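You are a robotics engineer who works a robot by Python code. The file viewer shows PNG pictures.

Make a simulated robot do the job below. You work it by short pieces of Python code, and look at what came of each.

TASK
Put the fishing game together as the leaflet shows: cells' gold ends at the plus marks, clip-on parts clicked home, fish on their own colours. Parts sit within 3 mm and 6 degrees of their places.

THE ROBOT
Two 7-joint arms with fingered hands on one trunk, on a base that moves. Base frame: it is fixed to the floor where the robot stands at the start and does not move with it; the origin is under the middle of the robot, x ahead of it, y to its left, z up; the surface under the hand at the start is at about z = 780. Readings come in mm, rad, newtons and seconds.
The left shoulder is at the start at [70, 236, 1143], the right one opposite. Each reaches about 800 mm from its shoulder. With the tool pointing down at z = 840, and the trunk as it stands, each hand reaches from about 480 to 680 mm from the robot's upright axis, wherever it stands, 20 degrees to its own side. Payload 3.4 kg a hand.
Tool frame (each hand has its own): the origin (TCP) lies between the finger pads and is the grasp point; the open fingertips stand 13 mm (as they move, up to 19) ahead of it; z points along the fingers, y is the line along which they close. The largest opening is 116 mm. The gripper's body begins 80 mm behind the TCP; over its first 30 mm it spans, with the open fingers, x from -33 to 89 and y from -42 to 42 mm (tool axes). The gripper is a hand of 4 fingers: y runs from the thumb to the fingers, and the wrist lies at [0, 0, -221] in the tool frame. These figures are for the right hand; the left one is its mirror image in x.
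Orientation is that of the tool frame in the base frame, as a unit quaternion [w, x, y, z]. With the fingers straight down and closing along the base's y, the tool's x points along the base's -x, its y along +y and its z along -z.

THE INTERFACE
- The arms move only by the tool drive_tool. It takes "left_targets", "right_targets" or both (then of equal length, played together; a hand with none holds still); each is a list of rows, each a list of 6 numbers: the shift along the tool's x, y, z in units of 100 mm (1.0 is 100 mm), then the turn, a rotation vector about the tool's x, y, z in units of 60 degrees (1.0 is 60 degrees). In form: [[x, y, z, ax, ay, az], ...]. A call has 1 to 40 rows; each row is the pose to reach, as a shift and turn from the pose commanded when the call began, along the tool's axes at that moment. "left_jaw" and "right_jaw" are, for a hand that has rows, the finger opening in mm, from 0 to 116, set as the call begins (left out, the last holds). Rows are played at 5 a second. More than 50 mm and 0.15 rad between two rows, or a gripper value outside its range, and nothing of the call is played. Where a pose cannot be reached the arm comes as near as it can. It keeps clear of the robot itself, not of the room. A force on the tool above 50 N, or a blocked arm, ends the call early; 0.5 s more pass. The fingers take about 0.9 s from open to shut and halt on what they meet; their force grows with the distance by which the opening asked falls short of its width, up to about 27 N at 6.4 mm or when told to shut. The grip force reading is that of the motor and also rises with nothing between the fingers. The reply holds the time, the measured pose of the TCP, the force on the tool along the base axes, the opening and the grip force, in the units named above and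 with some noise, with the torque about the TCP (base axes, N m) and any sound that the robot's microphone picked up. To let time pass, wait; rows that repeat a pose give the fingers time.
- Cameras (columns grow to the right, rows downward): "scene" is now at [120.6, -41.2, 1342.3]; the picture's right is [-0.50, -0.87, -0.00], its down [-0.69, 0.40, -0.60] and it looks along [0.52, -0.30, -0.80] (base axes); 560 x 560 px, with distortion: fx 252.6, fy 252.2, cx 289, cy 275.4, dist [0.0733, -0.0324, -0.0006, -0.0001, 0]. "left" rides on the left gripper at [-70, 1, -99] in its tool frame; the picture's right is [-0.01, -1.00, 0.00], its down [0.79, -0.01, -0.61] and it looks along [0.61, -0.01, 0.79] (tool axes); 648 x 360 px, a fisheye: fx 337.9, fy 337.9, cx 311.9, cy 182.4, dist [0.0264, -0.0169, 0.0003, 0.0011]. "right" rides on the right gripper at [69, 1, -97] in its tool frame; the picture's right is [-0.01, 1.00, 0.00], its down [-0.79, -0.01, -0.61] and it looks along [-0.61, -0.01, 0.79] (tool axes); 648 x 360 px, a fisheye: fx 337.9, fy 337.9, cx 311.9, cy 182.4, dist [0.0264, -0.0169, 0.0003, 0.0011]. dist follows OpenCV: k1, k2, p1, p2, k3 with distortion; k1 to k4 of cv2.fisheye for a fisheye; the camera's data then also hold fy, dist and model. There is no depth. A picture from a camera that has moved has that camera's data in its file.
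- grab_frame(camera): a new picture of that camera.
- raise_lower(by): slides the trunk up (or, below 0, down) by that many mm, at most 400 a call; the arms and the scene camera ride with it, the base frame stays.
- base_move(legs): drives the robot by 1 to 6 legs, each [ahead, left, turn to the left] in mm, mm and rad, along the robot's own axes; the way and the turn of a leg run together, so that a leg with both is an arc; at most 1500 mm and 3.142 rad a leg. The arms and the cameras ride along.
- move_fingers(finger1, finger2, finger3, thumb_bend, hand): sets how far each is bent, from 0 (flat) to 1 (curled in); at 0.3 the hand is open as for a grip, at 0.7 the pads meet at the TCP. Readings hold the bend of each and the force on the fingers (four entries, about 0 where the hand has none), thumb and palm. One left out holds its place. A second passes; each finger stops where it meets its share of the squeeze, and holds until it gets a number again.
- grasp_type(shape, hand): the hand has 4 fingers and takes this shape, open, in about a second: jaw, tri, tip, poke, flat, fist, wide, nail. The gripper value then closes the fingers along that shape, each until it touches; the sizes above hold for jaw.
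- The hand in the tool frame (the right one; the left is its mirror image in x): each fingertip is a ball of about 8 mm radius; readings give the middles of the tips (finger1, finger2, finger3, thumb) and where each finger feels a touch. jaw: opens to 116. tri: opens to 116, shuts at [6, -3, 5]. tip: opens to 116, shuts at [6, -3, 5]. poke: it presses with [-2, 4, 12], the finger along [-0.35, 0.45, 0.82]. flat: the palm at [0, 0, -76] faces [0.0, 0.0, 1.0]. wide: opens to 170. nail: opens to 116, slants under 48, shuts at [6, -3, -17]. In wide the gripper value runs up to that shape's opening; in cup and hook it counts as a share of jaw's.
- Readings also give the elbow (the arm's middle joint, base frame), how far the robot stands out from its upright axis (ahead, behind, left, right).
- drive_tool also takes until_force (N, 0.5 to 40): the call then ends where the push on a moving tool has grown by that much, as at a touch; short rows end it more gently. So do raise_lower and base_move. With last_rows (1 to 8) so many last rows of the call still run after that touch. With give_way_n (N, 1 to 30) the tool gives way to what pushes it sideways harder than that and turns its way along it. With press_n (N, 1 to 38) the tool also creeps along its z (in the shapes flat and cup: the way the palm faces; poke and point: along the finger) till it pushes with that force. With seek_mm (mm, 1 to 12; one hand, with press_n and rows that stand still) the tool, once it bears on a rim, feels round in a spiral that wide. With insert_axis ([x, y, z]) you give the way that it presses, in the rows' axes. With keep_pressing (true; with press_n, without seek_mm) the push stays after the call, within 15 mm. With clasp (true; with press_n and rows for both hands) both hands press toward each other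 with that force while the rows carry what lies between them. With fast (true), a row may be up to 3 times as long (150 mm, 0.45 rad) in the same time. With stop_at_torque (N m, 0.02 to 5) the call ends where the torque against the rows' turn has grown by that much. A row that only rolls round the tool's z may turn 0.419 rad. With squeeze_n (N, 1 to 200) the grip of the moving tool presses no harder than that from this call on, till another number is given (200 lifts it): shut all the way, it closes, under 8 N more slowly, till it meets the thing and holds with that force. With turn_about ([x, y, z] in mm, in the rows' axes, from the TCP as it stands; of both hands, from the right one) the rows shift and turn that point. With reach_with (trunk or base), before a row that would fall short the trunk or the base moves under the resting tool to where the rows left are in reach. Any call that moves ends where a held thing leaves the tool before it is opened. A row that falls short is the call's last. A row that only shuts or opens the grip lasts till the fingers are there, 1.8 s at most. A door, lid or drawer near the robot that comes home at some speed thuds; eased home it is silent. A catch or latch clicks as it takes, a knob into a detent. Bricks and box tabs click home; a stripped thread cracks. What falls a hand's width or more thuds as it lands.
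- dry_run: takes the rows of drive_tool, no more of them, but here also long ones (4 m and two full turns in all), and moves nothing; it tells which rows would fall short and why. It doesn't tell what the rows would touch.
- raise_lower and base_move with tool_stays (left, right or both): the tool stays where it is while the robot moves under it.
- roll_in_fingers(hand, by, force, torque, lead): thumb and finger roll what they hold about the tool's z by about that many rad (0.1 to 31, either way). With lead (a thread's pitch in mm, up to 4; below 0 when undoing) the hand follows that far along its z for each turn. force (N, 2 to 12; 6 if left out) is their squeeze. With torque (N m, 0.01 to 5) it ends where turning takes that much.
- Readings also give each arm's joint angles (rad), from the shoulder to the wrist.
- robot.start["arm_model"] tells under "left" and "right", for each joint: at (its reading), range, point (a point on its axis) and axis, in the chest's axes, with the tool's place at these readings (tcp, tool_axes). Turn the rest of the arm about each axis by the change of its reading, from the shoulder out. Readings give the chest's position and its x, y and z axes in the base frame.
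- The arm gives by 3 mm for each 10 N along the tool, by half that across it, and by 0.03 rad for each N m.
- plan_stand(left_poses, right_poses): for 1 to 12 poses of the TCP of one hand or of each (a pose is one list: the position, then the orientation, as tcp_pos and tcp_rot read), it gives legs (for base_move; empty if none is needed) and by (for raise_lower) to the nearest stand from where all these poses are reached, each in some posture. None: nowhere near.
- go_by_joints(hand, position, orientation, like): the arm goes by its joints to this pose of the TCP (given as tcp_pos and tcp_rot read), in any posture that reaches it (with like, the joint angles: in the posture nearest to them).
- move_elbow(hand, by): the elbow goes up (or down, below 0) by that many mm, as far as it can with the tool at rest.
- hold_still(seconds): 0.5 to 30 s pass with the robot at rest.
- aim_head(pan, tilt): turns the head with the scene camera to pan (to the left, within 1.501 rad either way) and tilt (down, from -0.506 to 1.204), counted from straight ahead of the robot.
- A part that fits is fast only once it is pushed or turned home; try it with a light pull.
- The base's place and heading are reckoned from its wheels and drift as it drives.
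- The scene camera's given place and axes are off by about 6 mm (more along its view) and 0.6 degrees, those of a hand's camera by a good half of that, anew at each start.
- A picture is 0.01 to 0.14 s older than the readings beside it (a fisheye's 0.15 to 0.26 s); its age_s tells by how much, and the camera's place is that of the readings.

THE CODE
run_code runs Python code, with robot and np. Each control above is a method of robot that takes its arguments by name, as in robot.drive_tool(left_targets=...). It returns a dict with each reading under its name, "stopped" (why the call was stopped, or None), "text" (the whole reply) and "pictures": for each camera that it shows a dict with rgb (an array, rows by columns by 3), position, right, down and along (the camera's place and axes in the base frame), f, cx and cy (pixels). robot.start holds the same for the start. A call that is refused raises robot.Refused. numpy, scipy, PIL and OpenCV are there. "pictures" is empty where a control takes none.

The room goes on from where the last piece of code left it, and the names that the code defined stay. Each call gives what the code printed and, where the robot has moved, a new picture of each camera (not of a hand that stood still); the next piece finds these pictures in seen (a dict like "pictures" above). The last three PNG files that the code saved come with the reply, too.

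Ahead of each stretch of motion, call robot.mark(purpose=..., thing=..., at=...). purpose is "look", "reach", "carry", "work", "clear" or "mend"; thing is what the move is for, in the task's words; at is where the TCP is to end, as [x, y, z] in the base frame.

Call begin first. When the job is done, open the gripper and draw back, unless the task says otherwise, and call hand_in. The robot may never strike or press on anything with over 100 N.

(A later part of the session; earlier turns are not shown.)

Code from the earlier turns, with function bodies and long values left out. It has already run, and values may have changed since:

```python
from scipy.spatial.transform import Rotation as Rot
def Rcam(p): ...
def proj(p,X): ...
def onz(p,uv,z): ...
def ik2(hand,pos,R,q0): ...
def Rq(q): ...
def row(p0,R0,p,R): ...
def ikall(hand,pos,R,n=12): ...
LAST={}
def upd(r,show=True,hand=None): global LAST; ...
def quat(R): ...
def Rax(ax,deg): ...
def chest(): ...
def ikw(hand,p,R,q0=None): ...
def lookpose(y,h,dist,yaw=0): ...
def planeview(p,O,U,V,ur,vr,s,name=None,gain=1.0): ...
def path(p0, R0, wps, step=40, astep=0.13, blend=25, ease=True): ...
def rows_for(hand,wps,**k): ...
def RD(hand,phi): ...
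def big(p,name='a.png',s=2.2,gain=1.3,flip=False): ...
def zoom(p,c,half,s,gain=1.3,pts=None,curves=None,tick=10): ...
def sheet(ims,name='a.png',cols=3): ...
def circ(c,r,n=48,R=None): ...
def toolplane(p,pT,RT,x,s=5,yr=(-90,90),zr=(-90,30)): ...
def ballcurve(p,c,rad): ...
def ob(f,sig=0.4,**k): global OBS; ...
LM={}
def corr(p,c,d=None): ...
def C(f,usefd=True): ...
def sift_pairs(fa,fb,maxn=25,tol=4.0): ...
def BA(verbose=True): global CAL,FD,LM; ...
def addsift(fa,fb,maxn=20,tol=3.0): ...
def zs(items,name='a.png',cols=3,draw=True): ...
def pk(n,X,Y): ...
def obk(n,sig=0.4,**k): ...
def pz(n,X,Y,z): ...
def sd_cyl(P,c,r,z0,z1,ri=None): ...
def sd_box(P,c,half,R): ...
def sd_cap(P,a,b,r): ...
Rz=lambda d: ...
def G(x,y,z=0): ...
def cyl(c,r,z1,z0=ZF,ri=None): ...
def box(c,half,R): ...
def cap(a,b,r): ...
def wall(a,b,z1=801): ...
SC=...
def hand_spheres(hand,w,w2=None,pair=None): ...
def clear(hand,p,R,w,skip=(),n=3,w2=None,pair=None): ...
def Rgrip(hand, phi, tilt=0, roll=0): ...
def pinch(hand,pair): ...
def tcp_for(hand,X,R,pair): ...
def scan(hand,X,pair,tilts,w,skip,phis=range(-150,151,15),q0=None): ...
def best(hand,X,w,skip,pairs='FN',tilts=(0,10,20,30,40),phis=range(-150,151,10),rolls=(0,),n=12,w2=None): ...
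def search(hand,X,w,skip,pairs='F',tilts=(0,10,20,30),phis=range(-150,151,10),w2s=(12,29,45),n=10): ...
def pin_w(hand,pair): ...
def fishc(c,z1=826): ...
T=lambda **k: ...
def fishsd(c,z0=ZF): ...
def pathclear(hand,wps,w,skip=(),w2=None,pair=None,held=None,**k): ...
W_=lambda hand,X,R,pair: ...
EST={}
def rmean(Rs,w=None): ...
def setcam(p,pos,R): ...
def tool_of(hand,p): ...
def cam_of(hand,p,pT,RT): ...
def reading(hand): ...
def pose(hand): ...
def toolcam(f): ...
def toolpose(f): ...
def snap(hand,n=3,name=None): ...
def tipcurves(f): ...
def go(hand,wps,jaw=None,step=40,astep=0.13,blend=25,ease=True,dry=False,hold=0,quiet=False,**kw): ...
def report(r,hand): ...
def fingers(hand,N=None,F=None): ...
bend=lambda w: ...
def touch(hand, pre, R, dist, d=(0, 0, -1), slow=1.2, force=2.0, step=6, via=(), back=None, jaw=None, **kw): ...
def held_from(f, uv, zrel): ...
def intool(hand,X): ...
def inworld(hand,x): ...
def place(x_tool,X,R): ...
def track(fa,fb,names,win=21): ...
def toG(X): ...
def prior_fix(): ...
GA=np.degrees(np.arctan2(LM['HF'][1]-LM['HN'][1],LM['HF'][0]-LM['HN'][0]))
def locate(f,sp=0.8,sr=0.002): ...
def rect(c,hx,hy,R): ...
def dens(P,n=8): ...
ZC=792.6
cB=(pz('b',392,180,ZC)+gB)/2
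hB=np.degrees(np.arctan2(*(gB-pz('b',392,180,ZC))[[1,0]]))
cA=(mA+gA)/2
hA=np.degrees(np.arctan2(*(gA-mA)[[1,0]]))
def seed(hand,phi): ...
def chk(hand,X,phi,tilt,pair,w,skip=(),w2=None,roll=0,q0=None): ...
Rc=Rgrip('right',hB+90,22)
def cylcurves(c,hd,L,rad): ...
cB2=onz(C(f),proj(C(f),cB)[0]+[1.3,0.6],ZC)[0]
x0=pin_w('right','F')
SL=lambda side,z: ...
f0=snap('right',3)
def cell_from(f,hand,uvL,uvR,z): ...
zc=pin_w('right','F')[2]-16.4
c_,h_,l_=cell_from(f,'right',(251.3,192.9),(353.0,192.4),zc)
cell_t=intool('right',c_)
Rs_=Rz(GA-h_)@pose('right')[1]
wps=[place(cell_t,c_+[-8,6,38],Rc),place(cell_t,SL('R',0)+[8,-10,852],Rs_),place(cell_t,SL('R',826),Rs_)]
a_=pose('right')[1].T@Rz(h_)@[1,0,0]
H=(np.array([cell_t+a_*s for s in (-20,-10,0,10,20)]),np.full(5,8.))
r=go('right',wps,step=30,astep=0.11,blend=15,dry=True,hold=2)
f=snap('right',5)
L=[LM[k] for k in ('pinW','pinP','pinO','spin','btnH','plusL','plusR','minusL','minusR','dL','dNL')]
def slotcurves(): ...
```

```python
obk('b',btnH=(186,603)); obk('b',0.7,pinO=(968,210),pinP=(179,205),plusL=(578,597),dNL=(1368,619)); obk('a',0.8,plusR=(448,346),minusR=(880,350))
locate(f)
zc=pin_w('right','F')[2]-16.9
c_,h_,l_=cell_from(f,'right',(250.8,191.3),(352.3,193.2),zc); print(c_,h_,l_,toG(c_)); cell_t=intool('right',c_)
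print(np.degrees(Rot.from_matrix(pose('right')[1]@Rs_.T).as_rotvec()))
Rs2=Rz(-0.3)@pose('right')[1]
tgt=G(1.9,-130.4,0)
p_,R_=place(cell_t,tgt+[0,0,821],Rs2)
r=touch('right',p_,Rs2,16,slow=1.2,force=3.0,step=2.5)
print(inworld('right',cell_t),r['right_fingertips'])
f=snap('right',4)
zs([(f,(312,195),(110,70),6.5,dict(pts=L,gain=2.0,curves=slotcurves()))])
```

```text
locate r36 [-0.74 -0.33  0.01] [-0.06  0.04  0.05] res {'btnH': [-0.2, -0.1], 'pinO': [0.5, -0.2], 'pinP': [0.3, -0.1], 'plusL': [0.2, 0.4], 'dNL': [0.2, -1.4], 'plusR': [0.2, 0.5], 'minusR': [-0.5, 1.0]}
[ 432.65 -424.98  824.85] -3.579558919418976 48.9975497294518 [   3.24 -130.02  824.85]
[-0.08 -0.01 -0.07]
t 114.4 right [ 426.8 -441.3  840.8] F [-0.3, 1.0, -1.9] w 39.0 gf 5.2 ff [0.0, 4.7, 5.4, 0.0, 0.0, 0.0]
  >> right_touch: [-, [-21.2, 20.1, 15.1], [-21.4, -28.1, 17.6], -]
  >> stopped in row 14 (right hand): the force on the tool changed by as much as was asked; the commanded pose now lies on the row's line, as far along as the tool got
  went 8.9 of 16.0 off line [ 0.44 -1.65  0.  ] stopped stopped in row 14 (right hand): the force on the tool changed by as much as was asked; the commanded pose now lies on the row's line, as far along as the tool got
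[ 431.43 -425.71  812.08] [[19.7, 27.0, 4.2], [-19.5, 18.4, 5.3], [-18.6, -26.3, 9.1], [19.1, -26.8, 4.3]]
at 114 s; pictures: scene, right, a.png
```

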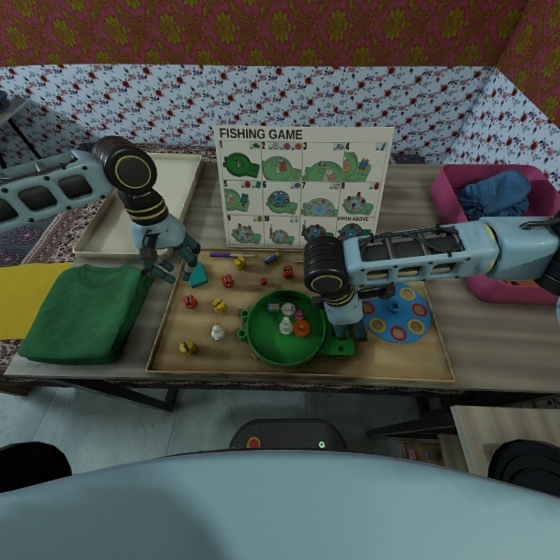

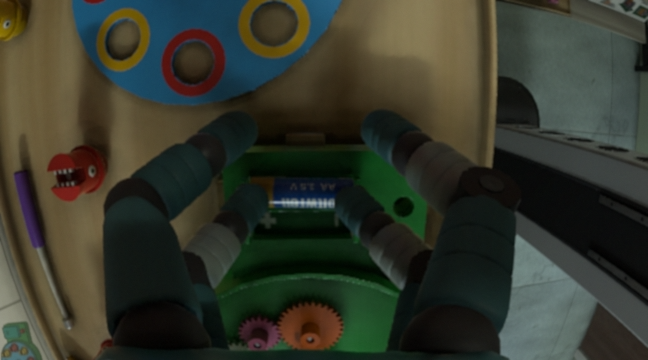

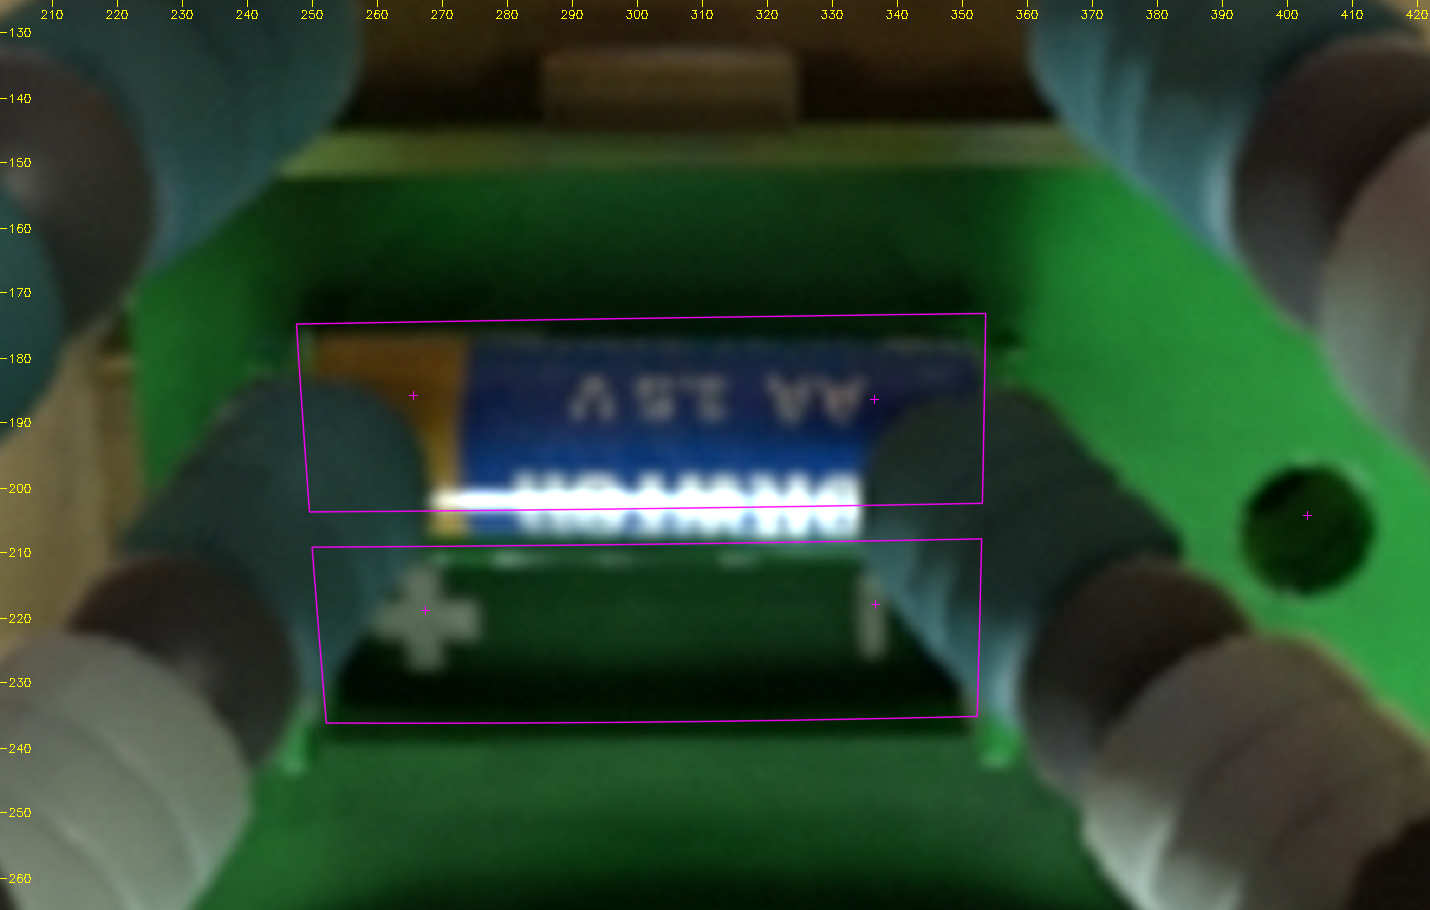

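```python
obk('a',btnH=(1308,530),plusL=(426,620)); obk('a',0.7,minusL=(871,615))
zs([(f,LM[k],30,7,dict(pts=L,gain=1.8)) for k in ('pinP','pinO','dNL','dL')],'b.png',4)
```

```text
at 114 s; pictures: b.png
```

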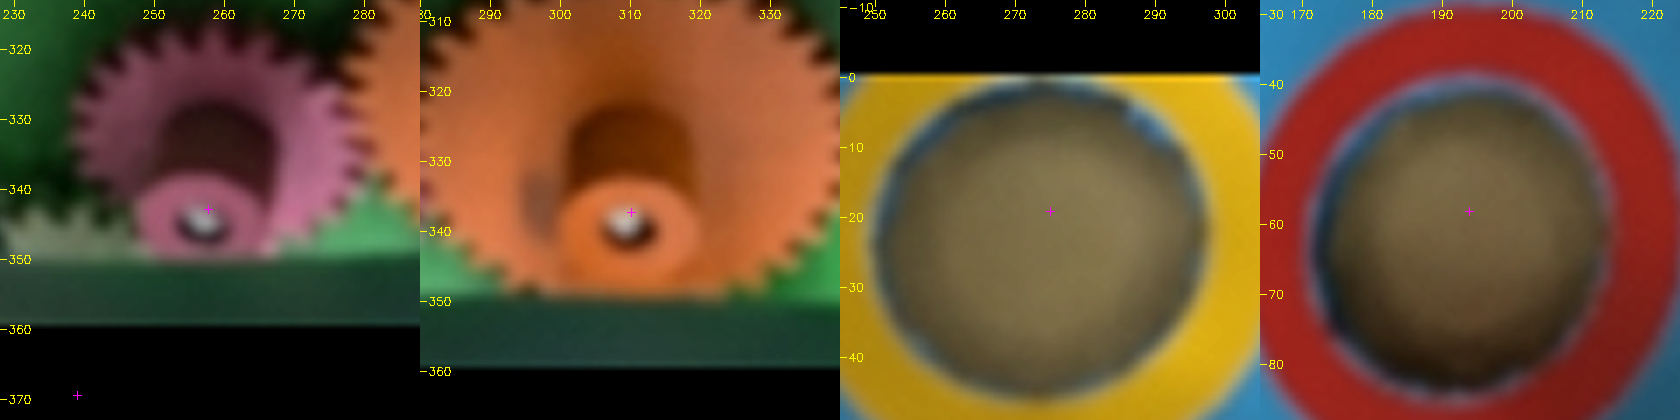

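```python
obk('b',0.7,pinP=(203,219),pinO=(627,224),dNL=(1039,239),dL=(1459,239))
locate(f)
zc=pin_w('right','F')[2]-16.9
c_,h_,l_=cell_from(f,'right',(250.5,191.6),(352.0,193.2),zc); print(c_,h_,l_,toG(c_)); cell_t=intool('right',c_)
for uv,z in (((247.5,243),811),((355.5,240.5),811),((300,238.5),806),((300,211.2),806)): print(uv,toG(onz(C(f),uv,z)[0]))
print(LAST['right_ft_torque'])
```

```text
locate r37 [-0.31 -1.04  0.19] [-0.07  0.01 -0.09] res {'btnH': [-0.8, -0.1], 'plusL': [-0.4, 0.7], 'minusL': [0.2, 0.4], 'pinP': [0.8, 0.1], 'pinO': [0.5, -0.3], 'dNL': [1.0, -1.5], 'dL': [1.0, -1.4]}
[ 431.38 -426.04  810.76] -3.958986068264184 49.0033590835412 [   2.01 -131.12  810.76]
(247.5, 243) [  30.12 -104.65  811.  ]
(355.5, 240.5) [ -24.74 -105.39  811.  ]
(300, 238.5) [   3.45 -104.82  806.  ]
(300, 211.2) [   3.   -119.87  806.  ]
[0.07, -0.01, 0.02]
at 114 s; pictures: none, as the robot has not moved
```

```python
robot.mark(purpose='work',thing='cell',at=(pose('right')[0]-[0,0,4]).tolist())
Rs2=Rz(0.4)@pose('right')[1]
p_,R_=place(cell_t,G(2.0,-130.5,810.6),Rs2)
r=touch('right',p_,Rs2,6.3,slow=0.7,force=8.0,step=2.5)
print(inworld('right',cell_t),r['right_fingertips'])
f=snap('right',4)
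zs([(f,(312,195),(110,70),6.5,dict(pts=L,gain=2.0,curves=slotcurves()))])
```

```text
t 116.5 right [ 426.6 -440.1  835.9] F [0.5, 0.2, 5.4] w 39.0 gf 6.5 ff [0.0, 6.0, 6.6, 0.1, 0.0, 0.0]
  >> right_touch: [-, [-21.4, 20.7, 15.0], [-21.2, -27.5, 17.8], -]
  >> heard: snap
  went 3.4 of 6.3 off line [ 0.23 -0.27  0.  ] stopped None
[ 431.47 -425.47  807.18] [[19.7, 27.0, 4.2], [-19.5, 18.4, 5.3], [-18.6, -26.3, 9.1], [19.1, -26.8, 4.3]]
at 117 s; pictures: scene, right, a.png
```

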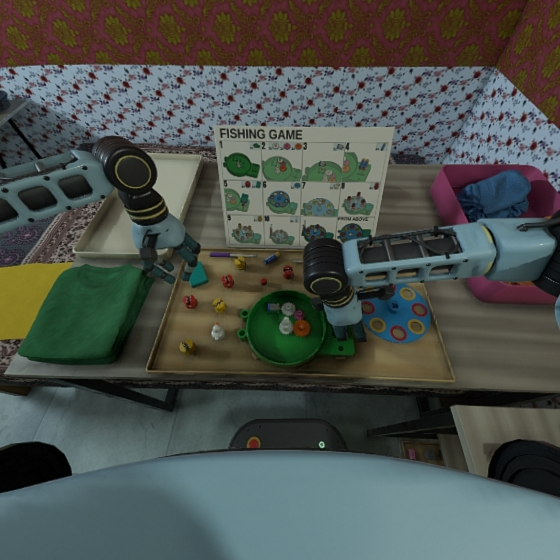

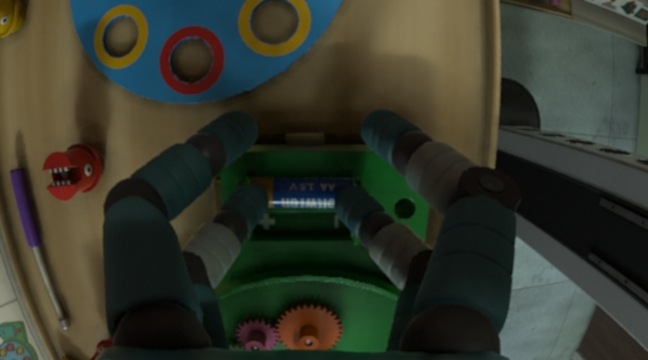

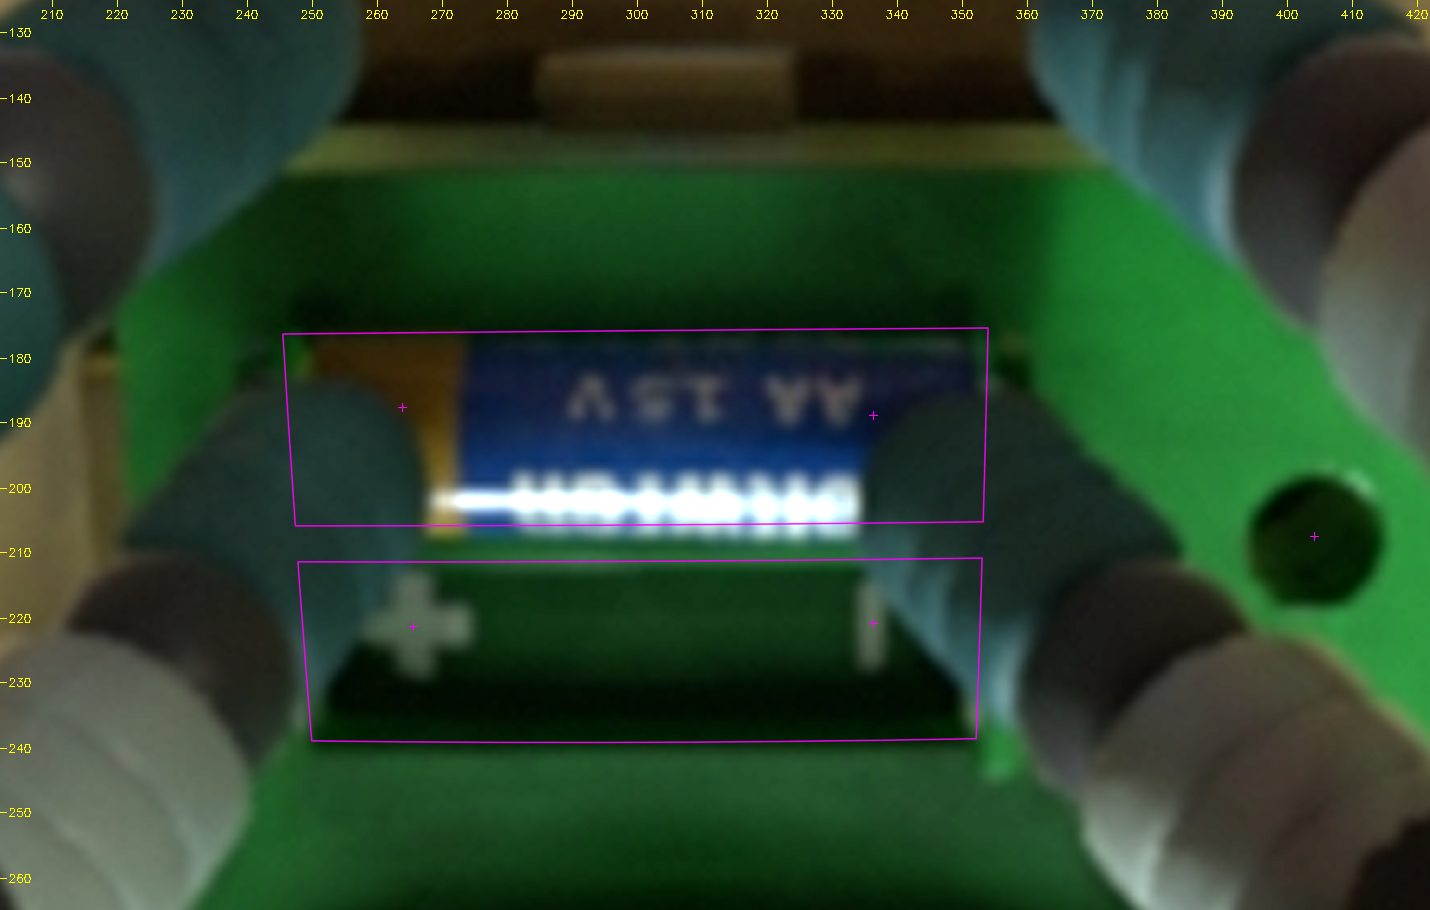

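```python
EST['right']=place(cell_t,G(2.0,-130.5,804.3),Rs2)
r=go('right',[place(cell_t,G(2.0,-130.5,809.6),Rs2)],step=2.5,ease=False,hold=2)
print(r['right_fingertips'])
```

```text
t 117.7 right [ 426.1 -438.7  837.6] F [-0.8, -0.3, -2.4] w 39.0 gf 5.6 ff [0.0, 4.7, 6.0, 0.0, 0.0, 0.0]
  >> left_mean force: [-0.53, -0.21, -0.04]
  >> right_mean force: [0.1, -0.38, -1.42]
  >> right_touch: [-, [-21.5, 21.0, 15.0], [-21.4, -27.7, 16.9], -]
  rows 5 err [-0.27  1.13 -0.73] [ 0.03 -0.06 -0.03] q [1.447, 0.548, -1.81, 2.061, 1.337, -1.744, -1.559]
[[19.7, 27.0, 4.2], [-19.5, 18.4, 5.3], [-18.6, -26.3, 9.1], [19.1, -26.8, 4.3]]
at 118 s; pictures: scene
```

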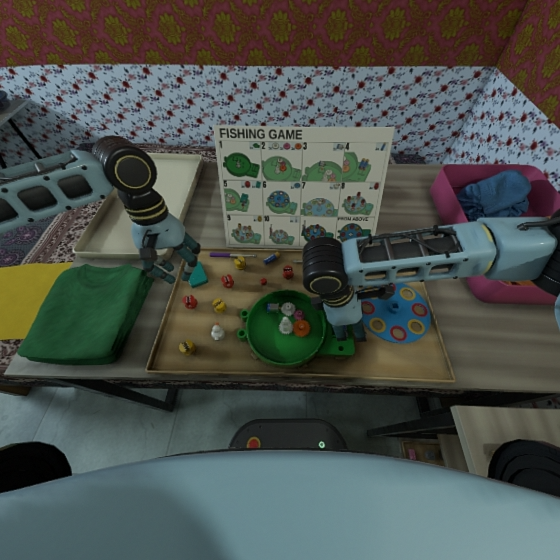

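```python
def go2(wl,wr,jl=None,jr=None,hold=0,kl={},kr={},delay_l=0,delay_r=0,dry=True,**kw):
    P0={h:pose(h) for h in ('left','right')}
    rl=[[0.]*6]*delay_l+rows_for('left',wl,**kl); rr=[[0.]*6]*delay_r+rows_for('right',wr,**kr)
    n=max(len(rl),len(rr))+hold; rl+=[rl[-1]]*(n-len(rl)); rr+=[rr[-1]]*(n-len(rr))
    a=dict(left_targets=rl,right_targets=rr)
    if dry:
        t=robot.dry_run(**a)['text']
        if 'fall short' in t or 'in reach' not in t: print('DRY:',t); raise RuntimeError('not in reach')
    if jl is not None: a['left_jaw']=float(jl)
    if jr is not None: a['right_jaw']=float(jr)
    r=robot.drive_tool(**a,**kw); upd(r,show=False)
    for h,w in (('left',wl),('right',wr)):
        pm,Rm_=reading(h); pt=np.array(w[-1][0],float); Rt=w[-1][1]; e=pm-pt
        EST[h]=(pm,Rm_) if r.get('stopped') or np.linalg.norm(e)>4 else (pt+0.5*e,rmean([Rt,Rm_]))
        report(r,h); print('  rows',n,'err',e,'q',r[h+'_joint angles'])
    return r
SC['cellR']=cap(G(-20,-130.4,807.4),G(25,-130.4,807.4),7.2)
robot.mark(purpose='clear',thing='cell',at=[480,-650,900])
r=fingers('right',F=0.555)
x0=pin_w('right','F')
wr=[W_('right',x0+[0,-4,45],Rs2,'F'),([480,-655,905],Rgrip('right',10,5))]
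Rc=Rgrip('left',hA+90,18)
wl=[W_('left',[cA[0]-12,cA[1]+8,868],Rc,'F'),W_('left',[*cA[:2],826],Rc,'F')]
print(pathclear('right',wr,44,skip=('cellR','wN','wF')),pathclear('left',wl,38,blend=20))
robot.mark(purpose='reach',thing='cell',at=tcp_for('left',[*cA[:2],807],Rc,'F').tolist())
r=go2(wl,wr,jl=38,hold=2,kl=dict(blend=20,step=30))
f=snap('left',4); print(f,pin_w('left','F'))
zs([(f,cA,(90,55),8,dict(gain=1.6,curves=cylcurves(cA,hA,49,7.1)))])
```

```text
t 118.7 right [ 426.  -439.2  838.1] F [-0.2, -0.5, 0.5] w 39.0 gf 0.0 ff [0.0, 0.0, 0.0, 0.0, 0.0, 0.0]
  >> left_mean force: [-0.19, 0.11, -0.11]
  >> right_mean force: [-0.05, 0.38, -0.72]
  tips [[19.7, 27.0, 4.2], [-19.3, 29.8, 4.7], [-18.9, -30.8, 6.2], [19.1, -26.8, 4.3]] [0.57, 0.55, 0.54, 0.57]
[(18.9, 'deck', 'tipF', [426.0, -440.0, 845.0]), (34.1, 'bin', 'proxF', [480.0, -655.0, 905.0]), (39.0, 'rim', 'tipF', [426.0, -440.0, 845.0]), (39.6, 'floor', 'tipF', [426.0, -440.0, 845.0])] [(16.9, 'cellA', 'tipF', [627.0, -266.0, 837.0]), (21.8, 'wallF', 'tipF', [627.0, -266.0, 837.0]), (26.6, 'rC', 'tipN', [627.0, -266.0, 837.0]), (31.2, 'leaflet', 'proxF', [627.0, -266.0, 837.0])]
t 122.8 left [ 626.  -266.2  836. ] F [0.3, 0.2, 0.2] w 37.1 gf 0.2 ff [0.0, 0.1, 0.1, 0.1, 0.0, 0.0]
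  >> left_mean force: [0.25, 0.12, 0.12]
  >> right_mean force: [0.43, 0.16, 0.02]
  rows 16 err [-1.4  -0.53 -0.63] q [1.401, 0.093, -1.634, 0.728, 1.82, -1.461, -0.243]
t 122.8 right [ 479.8 -654.7  902.8] F [0.3, -1.2, 0.7] w 39.0 gf 0.0 ff [0.1, 0.0, 0.0, 0.0, 0.1, 0.0]
  >> left_mean force: [0.25, 0.12, 0.12]
  >> right_mean force: [0.43, 0.16, 0.02]
  rows 16 err [-0.2  0.3 -2.2] q [1.581, 1.375, -1.662, 1.962, 1.578, -1.573, -1.166]
l39 [ 638.81 -255.17  825.67]
at 123 s; pictures: scene, right, left, a.png
```

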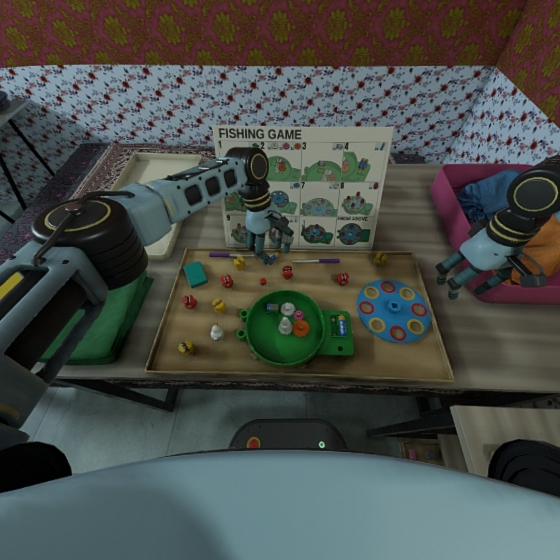

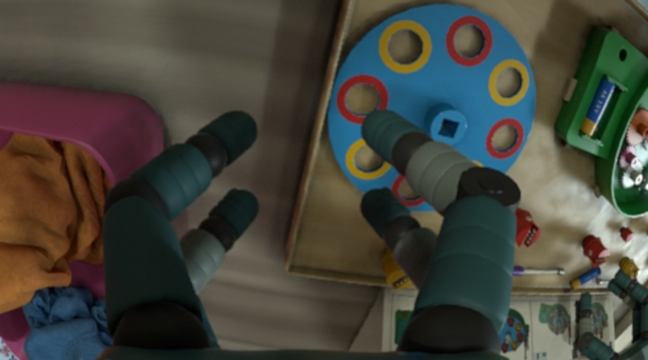

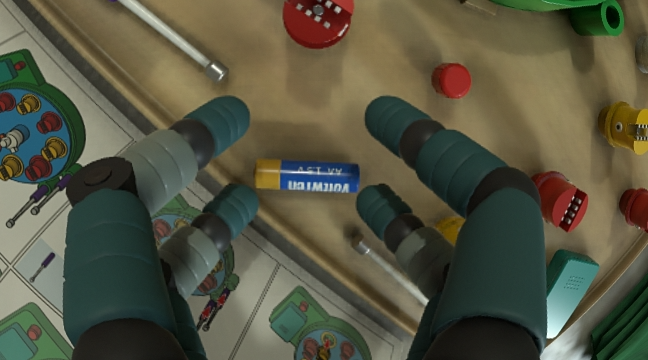

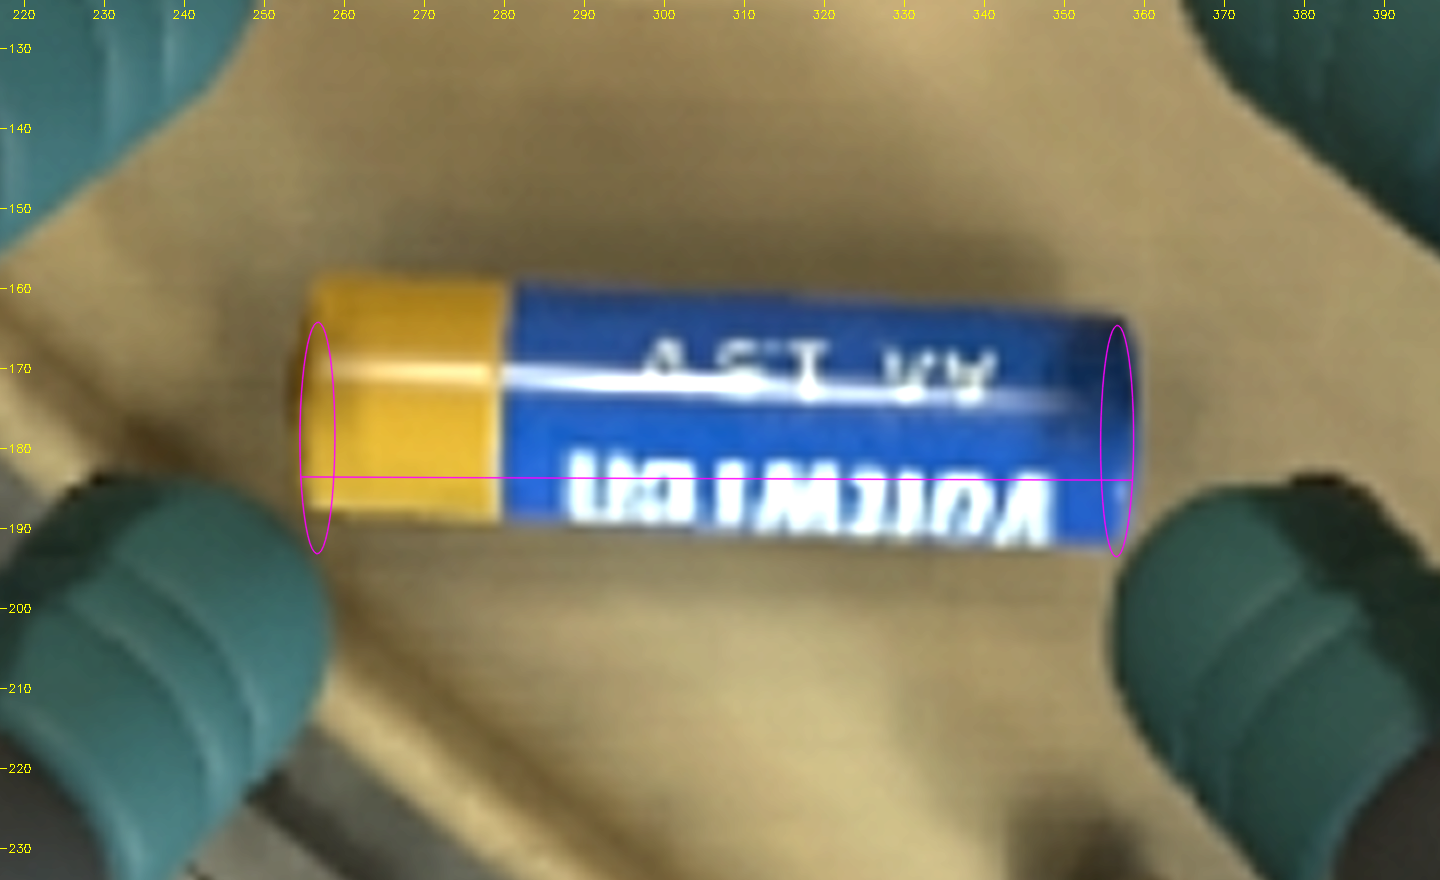

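```python
cA2,hA2,l_=cell_from(f,'left',(256.6,173.0),(357.0,178.1),ZC); print(cA2,hA2,l_)
Rc=Rgrip('left',hA2+90,18)
r=touch('left',tcp_for('left',[*cA2[:2],810.0]-Rz(hA2+90)@[0.5,0,0],Rc,'F'),Rc,6.4,slow=0.8,force=1.8,step=5)
print(r['left_fingertips'],pin_w('left','F'))
f=snap('left',3)
zs([(f,(308,195),(90,55),8,dict(gain=1.8,curves=cylcurves(cA2,hA2,49,7.1)))],'a.png')
```

```text
[ 638.43 -255.8   792.6 ] -51.60548761080965 49.20504891030465
t 125.5 left [ 627.3 -265.1  817.3] F [1.2, 0.3, 1.5] w 37.0 gf 0.1 ff [0.1, 0.6, 0.6, 0.0, 0.0, 0.0]
  >> left_touch: [-, [19.9, 24.1, 11.8], [20.2, -24.4, 11.1], -]
  >> stopped in row 11 (left hand): the force on the tool changed by as much as was asked; the commanded pose now lies on the row's line, as far along as the tool got
  went 3.3 of 6.4 off line [2.21 1.27 0.  ] stopped stopped in row 11 (left hand): the force on the tool changed by as much as was asked; the commanded pose now lies on the row's line, as far along as the tool got
[[-19.4, 27.7, 4.9], [18.9, 26.7, 5.1], [19.2, -26.9, 4.7], [-19.3, -26.7, 4.5]] [ 640.24 -254.84  806.66]
at 126 s; pictures: scene, left, a.png
```

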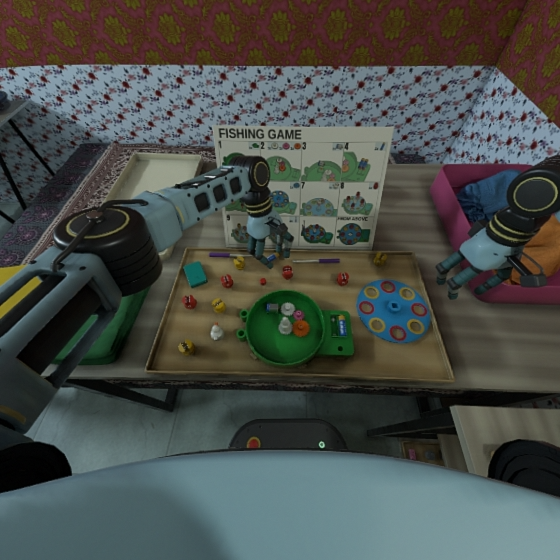

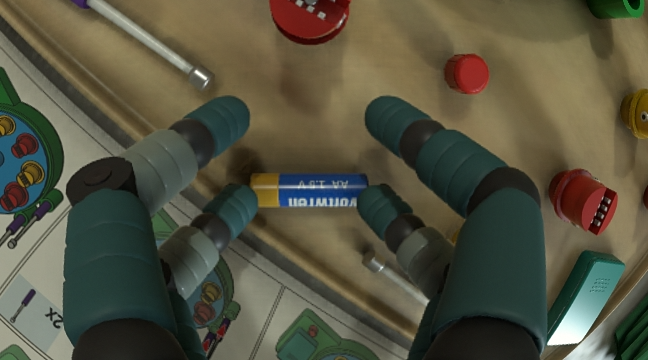

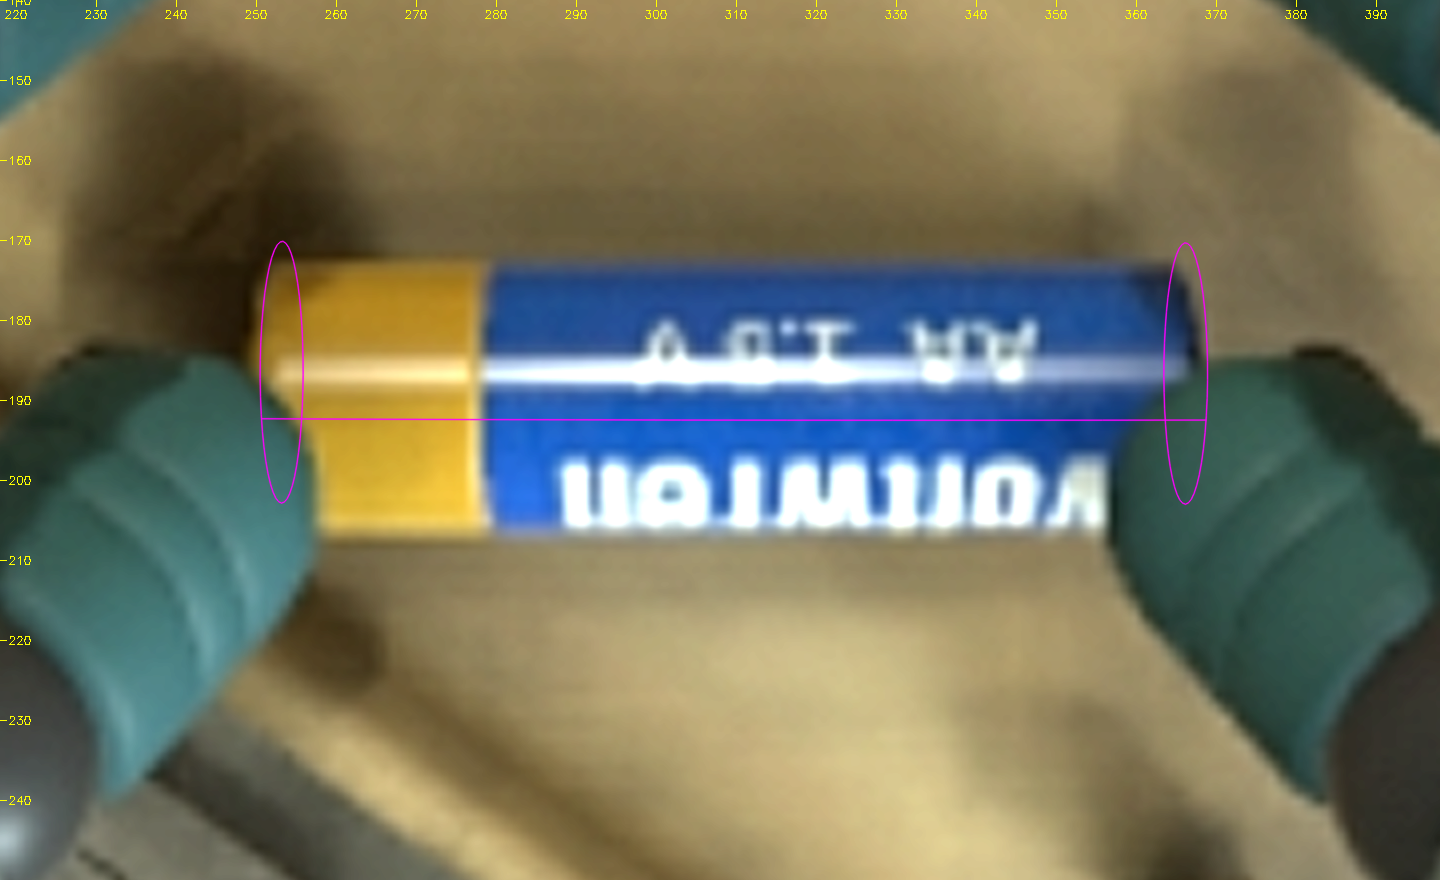

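```python
r=fingers('left',F=0.72)
x0=pin_w('left','F')
robot.mark(purpose='carry',thing='cell',at=tcp_for('left',SL('L',823),Rgrip('left',88,18),'F').tolist())
r=go('left',[W_('left',x0+[0,0,24],Rc,'F')],step=8)
print(r['left_fingertips'])
f=snap('left',3)
zs([(f,(308,195),(90,55),8,dict(gain=1.8))],'a.png')
```

```text
t 126.5 left [ 628.8 -266.8  819.3] F [1.1, -0.8, 6.8] w 38.9 gf 6.2 ff [0.1, 7.8, 3.0, 0.1, 0.0, 0.0]
  >> left_mean force: [0.48, -0.56, 5.09]
  >> left_touch: [-, [19.9, 20.6, 14.2], [21.5, -25.5, 14.0], -]
  >> right_mean force: [0.03, -0.02, 0.01]
  tips [[-19.4, 27.7, 4.9], [19.1, 19.2, 6.7], [19.6, -25.1, 8.1], [-19.3, -26.7, 4.5]] [0.57, 0.61, 0.58, 0.57]
t 128.1 left [ 626.8 -266.2  841.4] F [-0.6, 0.2, -0.4] w 38.9 gf 3.5 ff [0.0, 3.1, 2.8, 0.0, 0.0, 0.1]
  >> left_touch: [-, [20.8, 21.0, 16.6], [20.5, -27.6, 15.0], -]
  rows 5 err [-1.   -0.66  0.42] [-0.03  0.14 -0.21] q [1.401, 0.077, -1.609, 0.7, 1.805, -1.497, -0.302]
[[-19.4, 27.7, 4.9], [19.3, 18.2, 7.8], [19.6, -25.1, 8.1], [-19.3, -26.7, 4.5]]
at 128 s; pictures: scene, left, a.png
```

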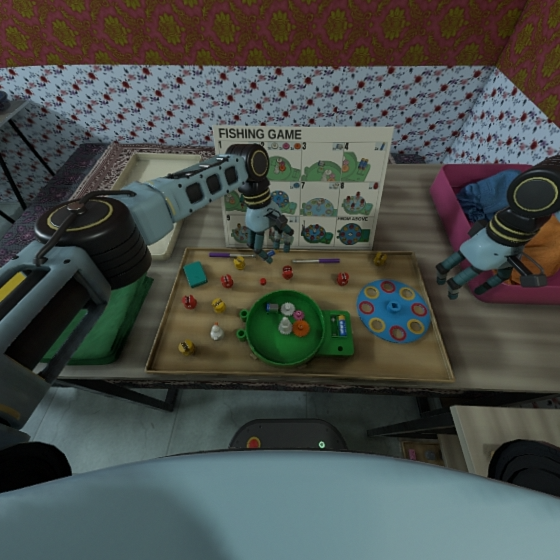

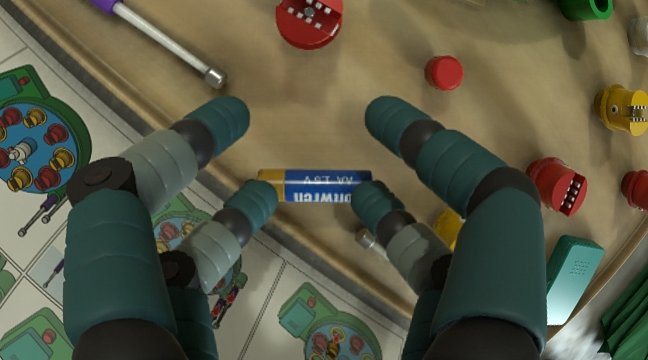

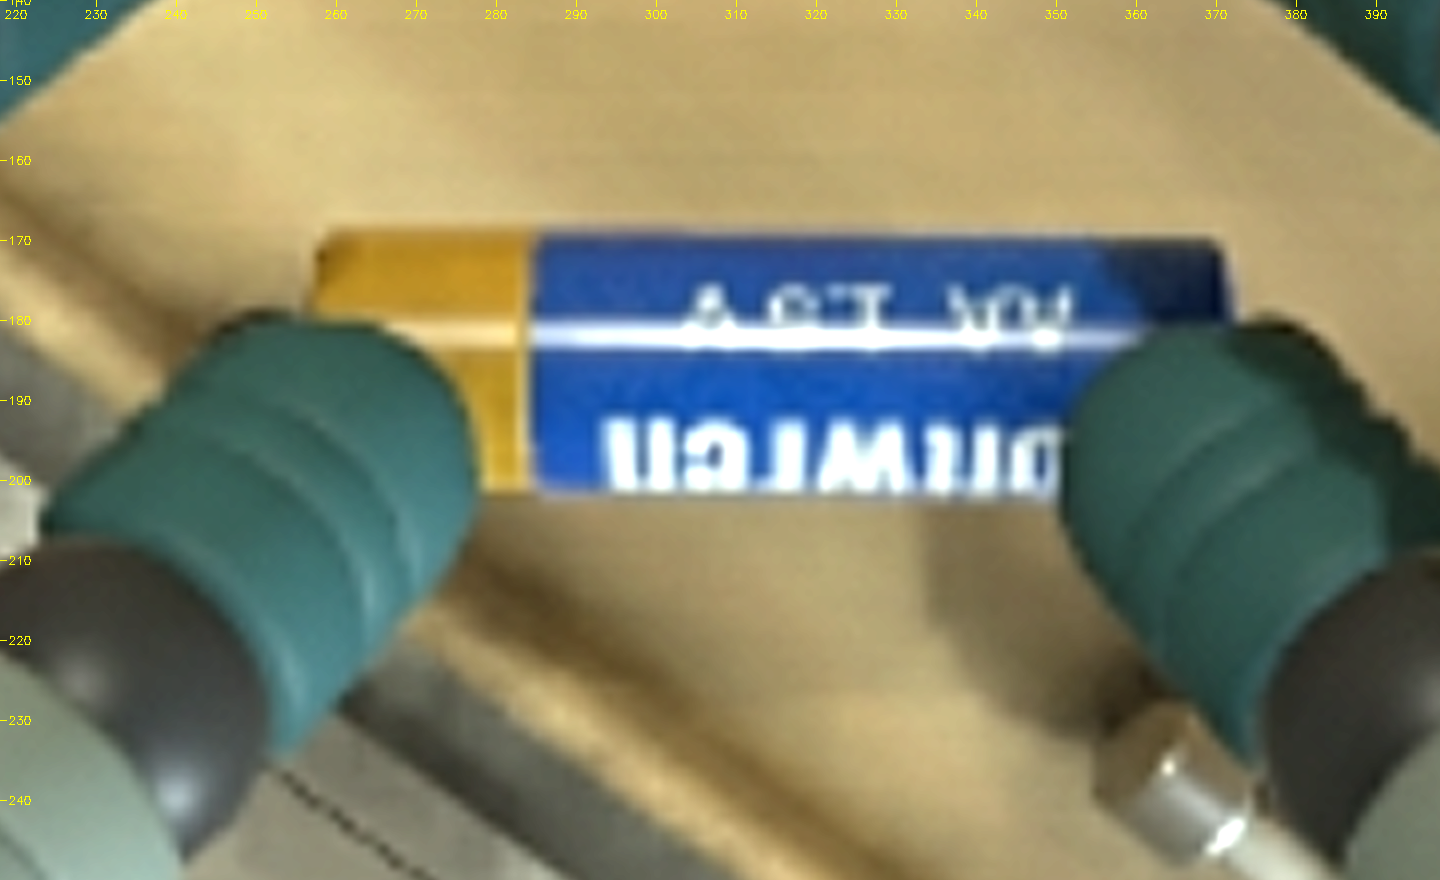

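```python
r=fingers('left',F=0.72)
f=snap('left',2)
zs([(f,(308,195),(90,55),8,dict(gain=1.8))],'a.png')
```

```text
t 128.9 left [ 626.8 -266.1  841.5] F [0.5, -0.3, -0.9] w 38.9 gf 6.2 ff [0.1, 6.6, 6.3, 0.1, 0.1, 0.0]
  >> left_mean force: [0.01, -0.09, -0.42]
  >> left_touch: [-, [20.1, 20.6, 15.5], [21.3, -28.8, 15.9], -]
  >> right_mean force: [-0.04, 0.21, 0.35]
  tips [[-19.4, 27.7, 4.9], [19.0, 18.5, 6.9], [18.9, -25.5, 7.7], [-19.3, -26.7, 4.5]] [0.57, 0.62, 0.57, 0.57]
at 129 s; pictures: scene, a.png
```

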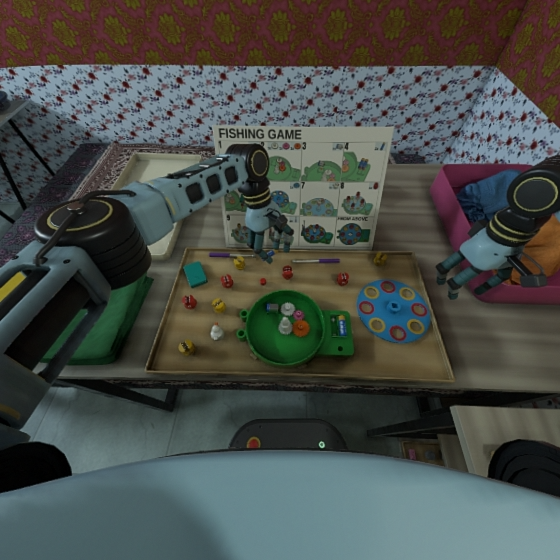

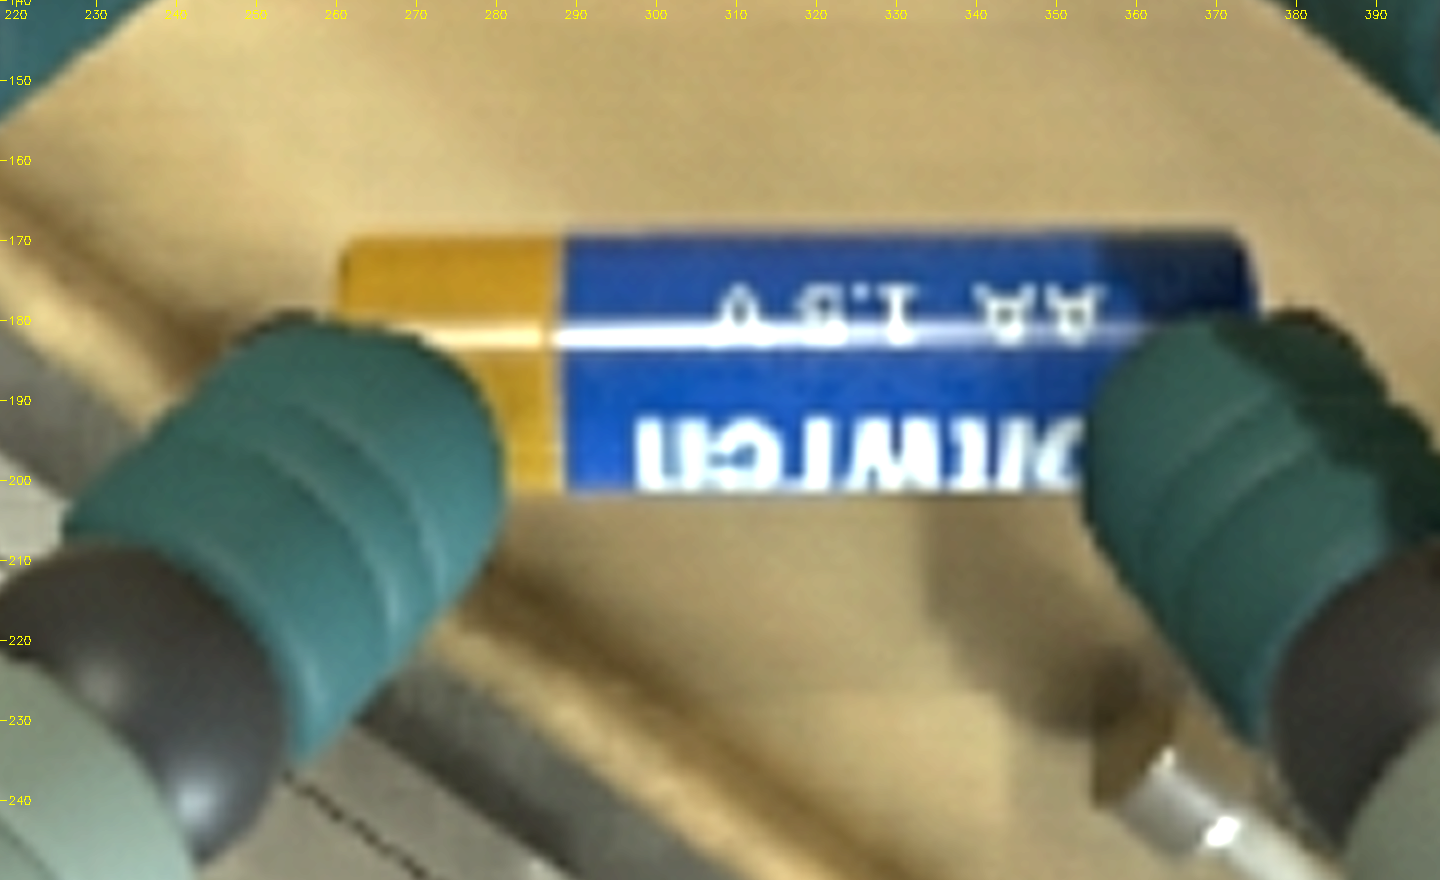

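```python
def cell_fit(f,hand,uvL,uvR,L=49.1):
    z0=pin_w(hand,'F')[2]-16.5; c,h,l=cell_from(f,hand,uvL,uvR,z0); cz=C(f)['position'][2]
    z=cz-(cz-z0)*L/l; print('depth below pinch',pin_w(hand,'F')[2]-z); z=(z+z0)/2
    return cell_from(f,hand,uvL,uvR,z)
c_,h_,l_=cell_fit(f,'left',(262.3,185.5),(373.8,185.0)); print(c_,h_,l_); cell_t=intool('left',c_)
Rs_=Rz(GA-h_)@pose('left')[1]
del SC['cellA']
wps=[place(cell_t,c_+[-8,-6,36],Rc),place(cell_t,SL('L',0)+[12,4,854],Rs_),place(cell_t,G(1.9,-112.4,826),Rs_)]
a_=pose('left')[1].T@Rz(h_)@[1,0,0]; H=(np.array([cell_t+a_*s for s in (-20,-10,0,10,20)]),np.full(5,8.))
print(pathclear('left',wps,32,w2=39,pair='F',held=H,skip=('floor',),blend=15))
r=go('left',wps,step=30,astep=0.11,blend=15,dry=True,hold=2)
f=snap('left',4); print(f,inworld('left',cell_t),r['left_fingertips'])
L=[LM[k] for k in ('pinW','pinP','pinO','spin','btnH','plusL','plusR','minusL','minusR','dL','dNL','dFL') if k in LM]
zs([(f,(312,185),(110,70),6.5,dict(pts=L,gain=1.8,curves=cylcurves(inworld('left',cell_t),GA,49,7.1)+slotcurves()))])
zs([(f,LM[k],30,7,dict(pts=L,gain=1.6)) for k in ('pinP','pinO','pinW','btnH','dNL','dL')],'b.png',3)
```

```text
depth below pinch 15.717152819068588
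[ 635.28 -253.07  814.71] -51.16550124119216 49.238363184430234
[(7.7, 'wN', 'held', [436.0, -422.0, 853.0]), (8.2, 'wF', 'held', [436.0, -422.0, 853.0]), (10.7, 'cellR', 'held', [436.0, -422.0, 853.0]), (11.8, 'deck', 'held', [436.0, -422.0, 853.0])]
t 131.9 left [ 435.6 -422.4  852.7] F [0.5, -0.4, -0.3] w 39.0 gf 6.5 ff [0.1, 6.4, 6.3, 0.1, 0.0, 0.0]
  >> left_mean force: [-0.02, -0.09, -0.32]
  >> left_touch: [-, [20.9, 20.0, 16.0], [20.4, -29.9, 16.1], -]
  >> right_mean force: [0.07, 0.16, 0.03]
  rows 14 err [-0.49 -0.3  -0.08] [ 0.18 -0.35  0.05] q [1.48, 0.127, -1.759, 1.73, 1.436, -1.075, 1.583]
l43 [ 431.71 -407.52  825.94] [[-19.4, 27.7, 4.9], [19.0, 18.5, 6.9], [18.9, -25.5, 7.7], [-19.3, -26.7, 4.5]]
at 132 s; pictures: scene, left, a.png, b.png
```

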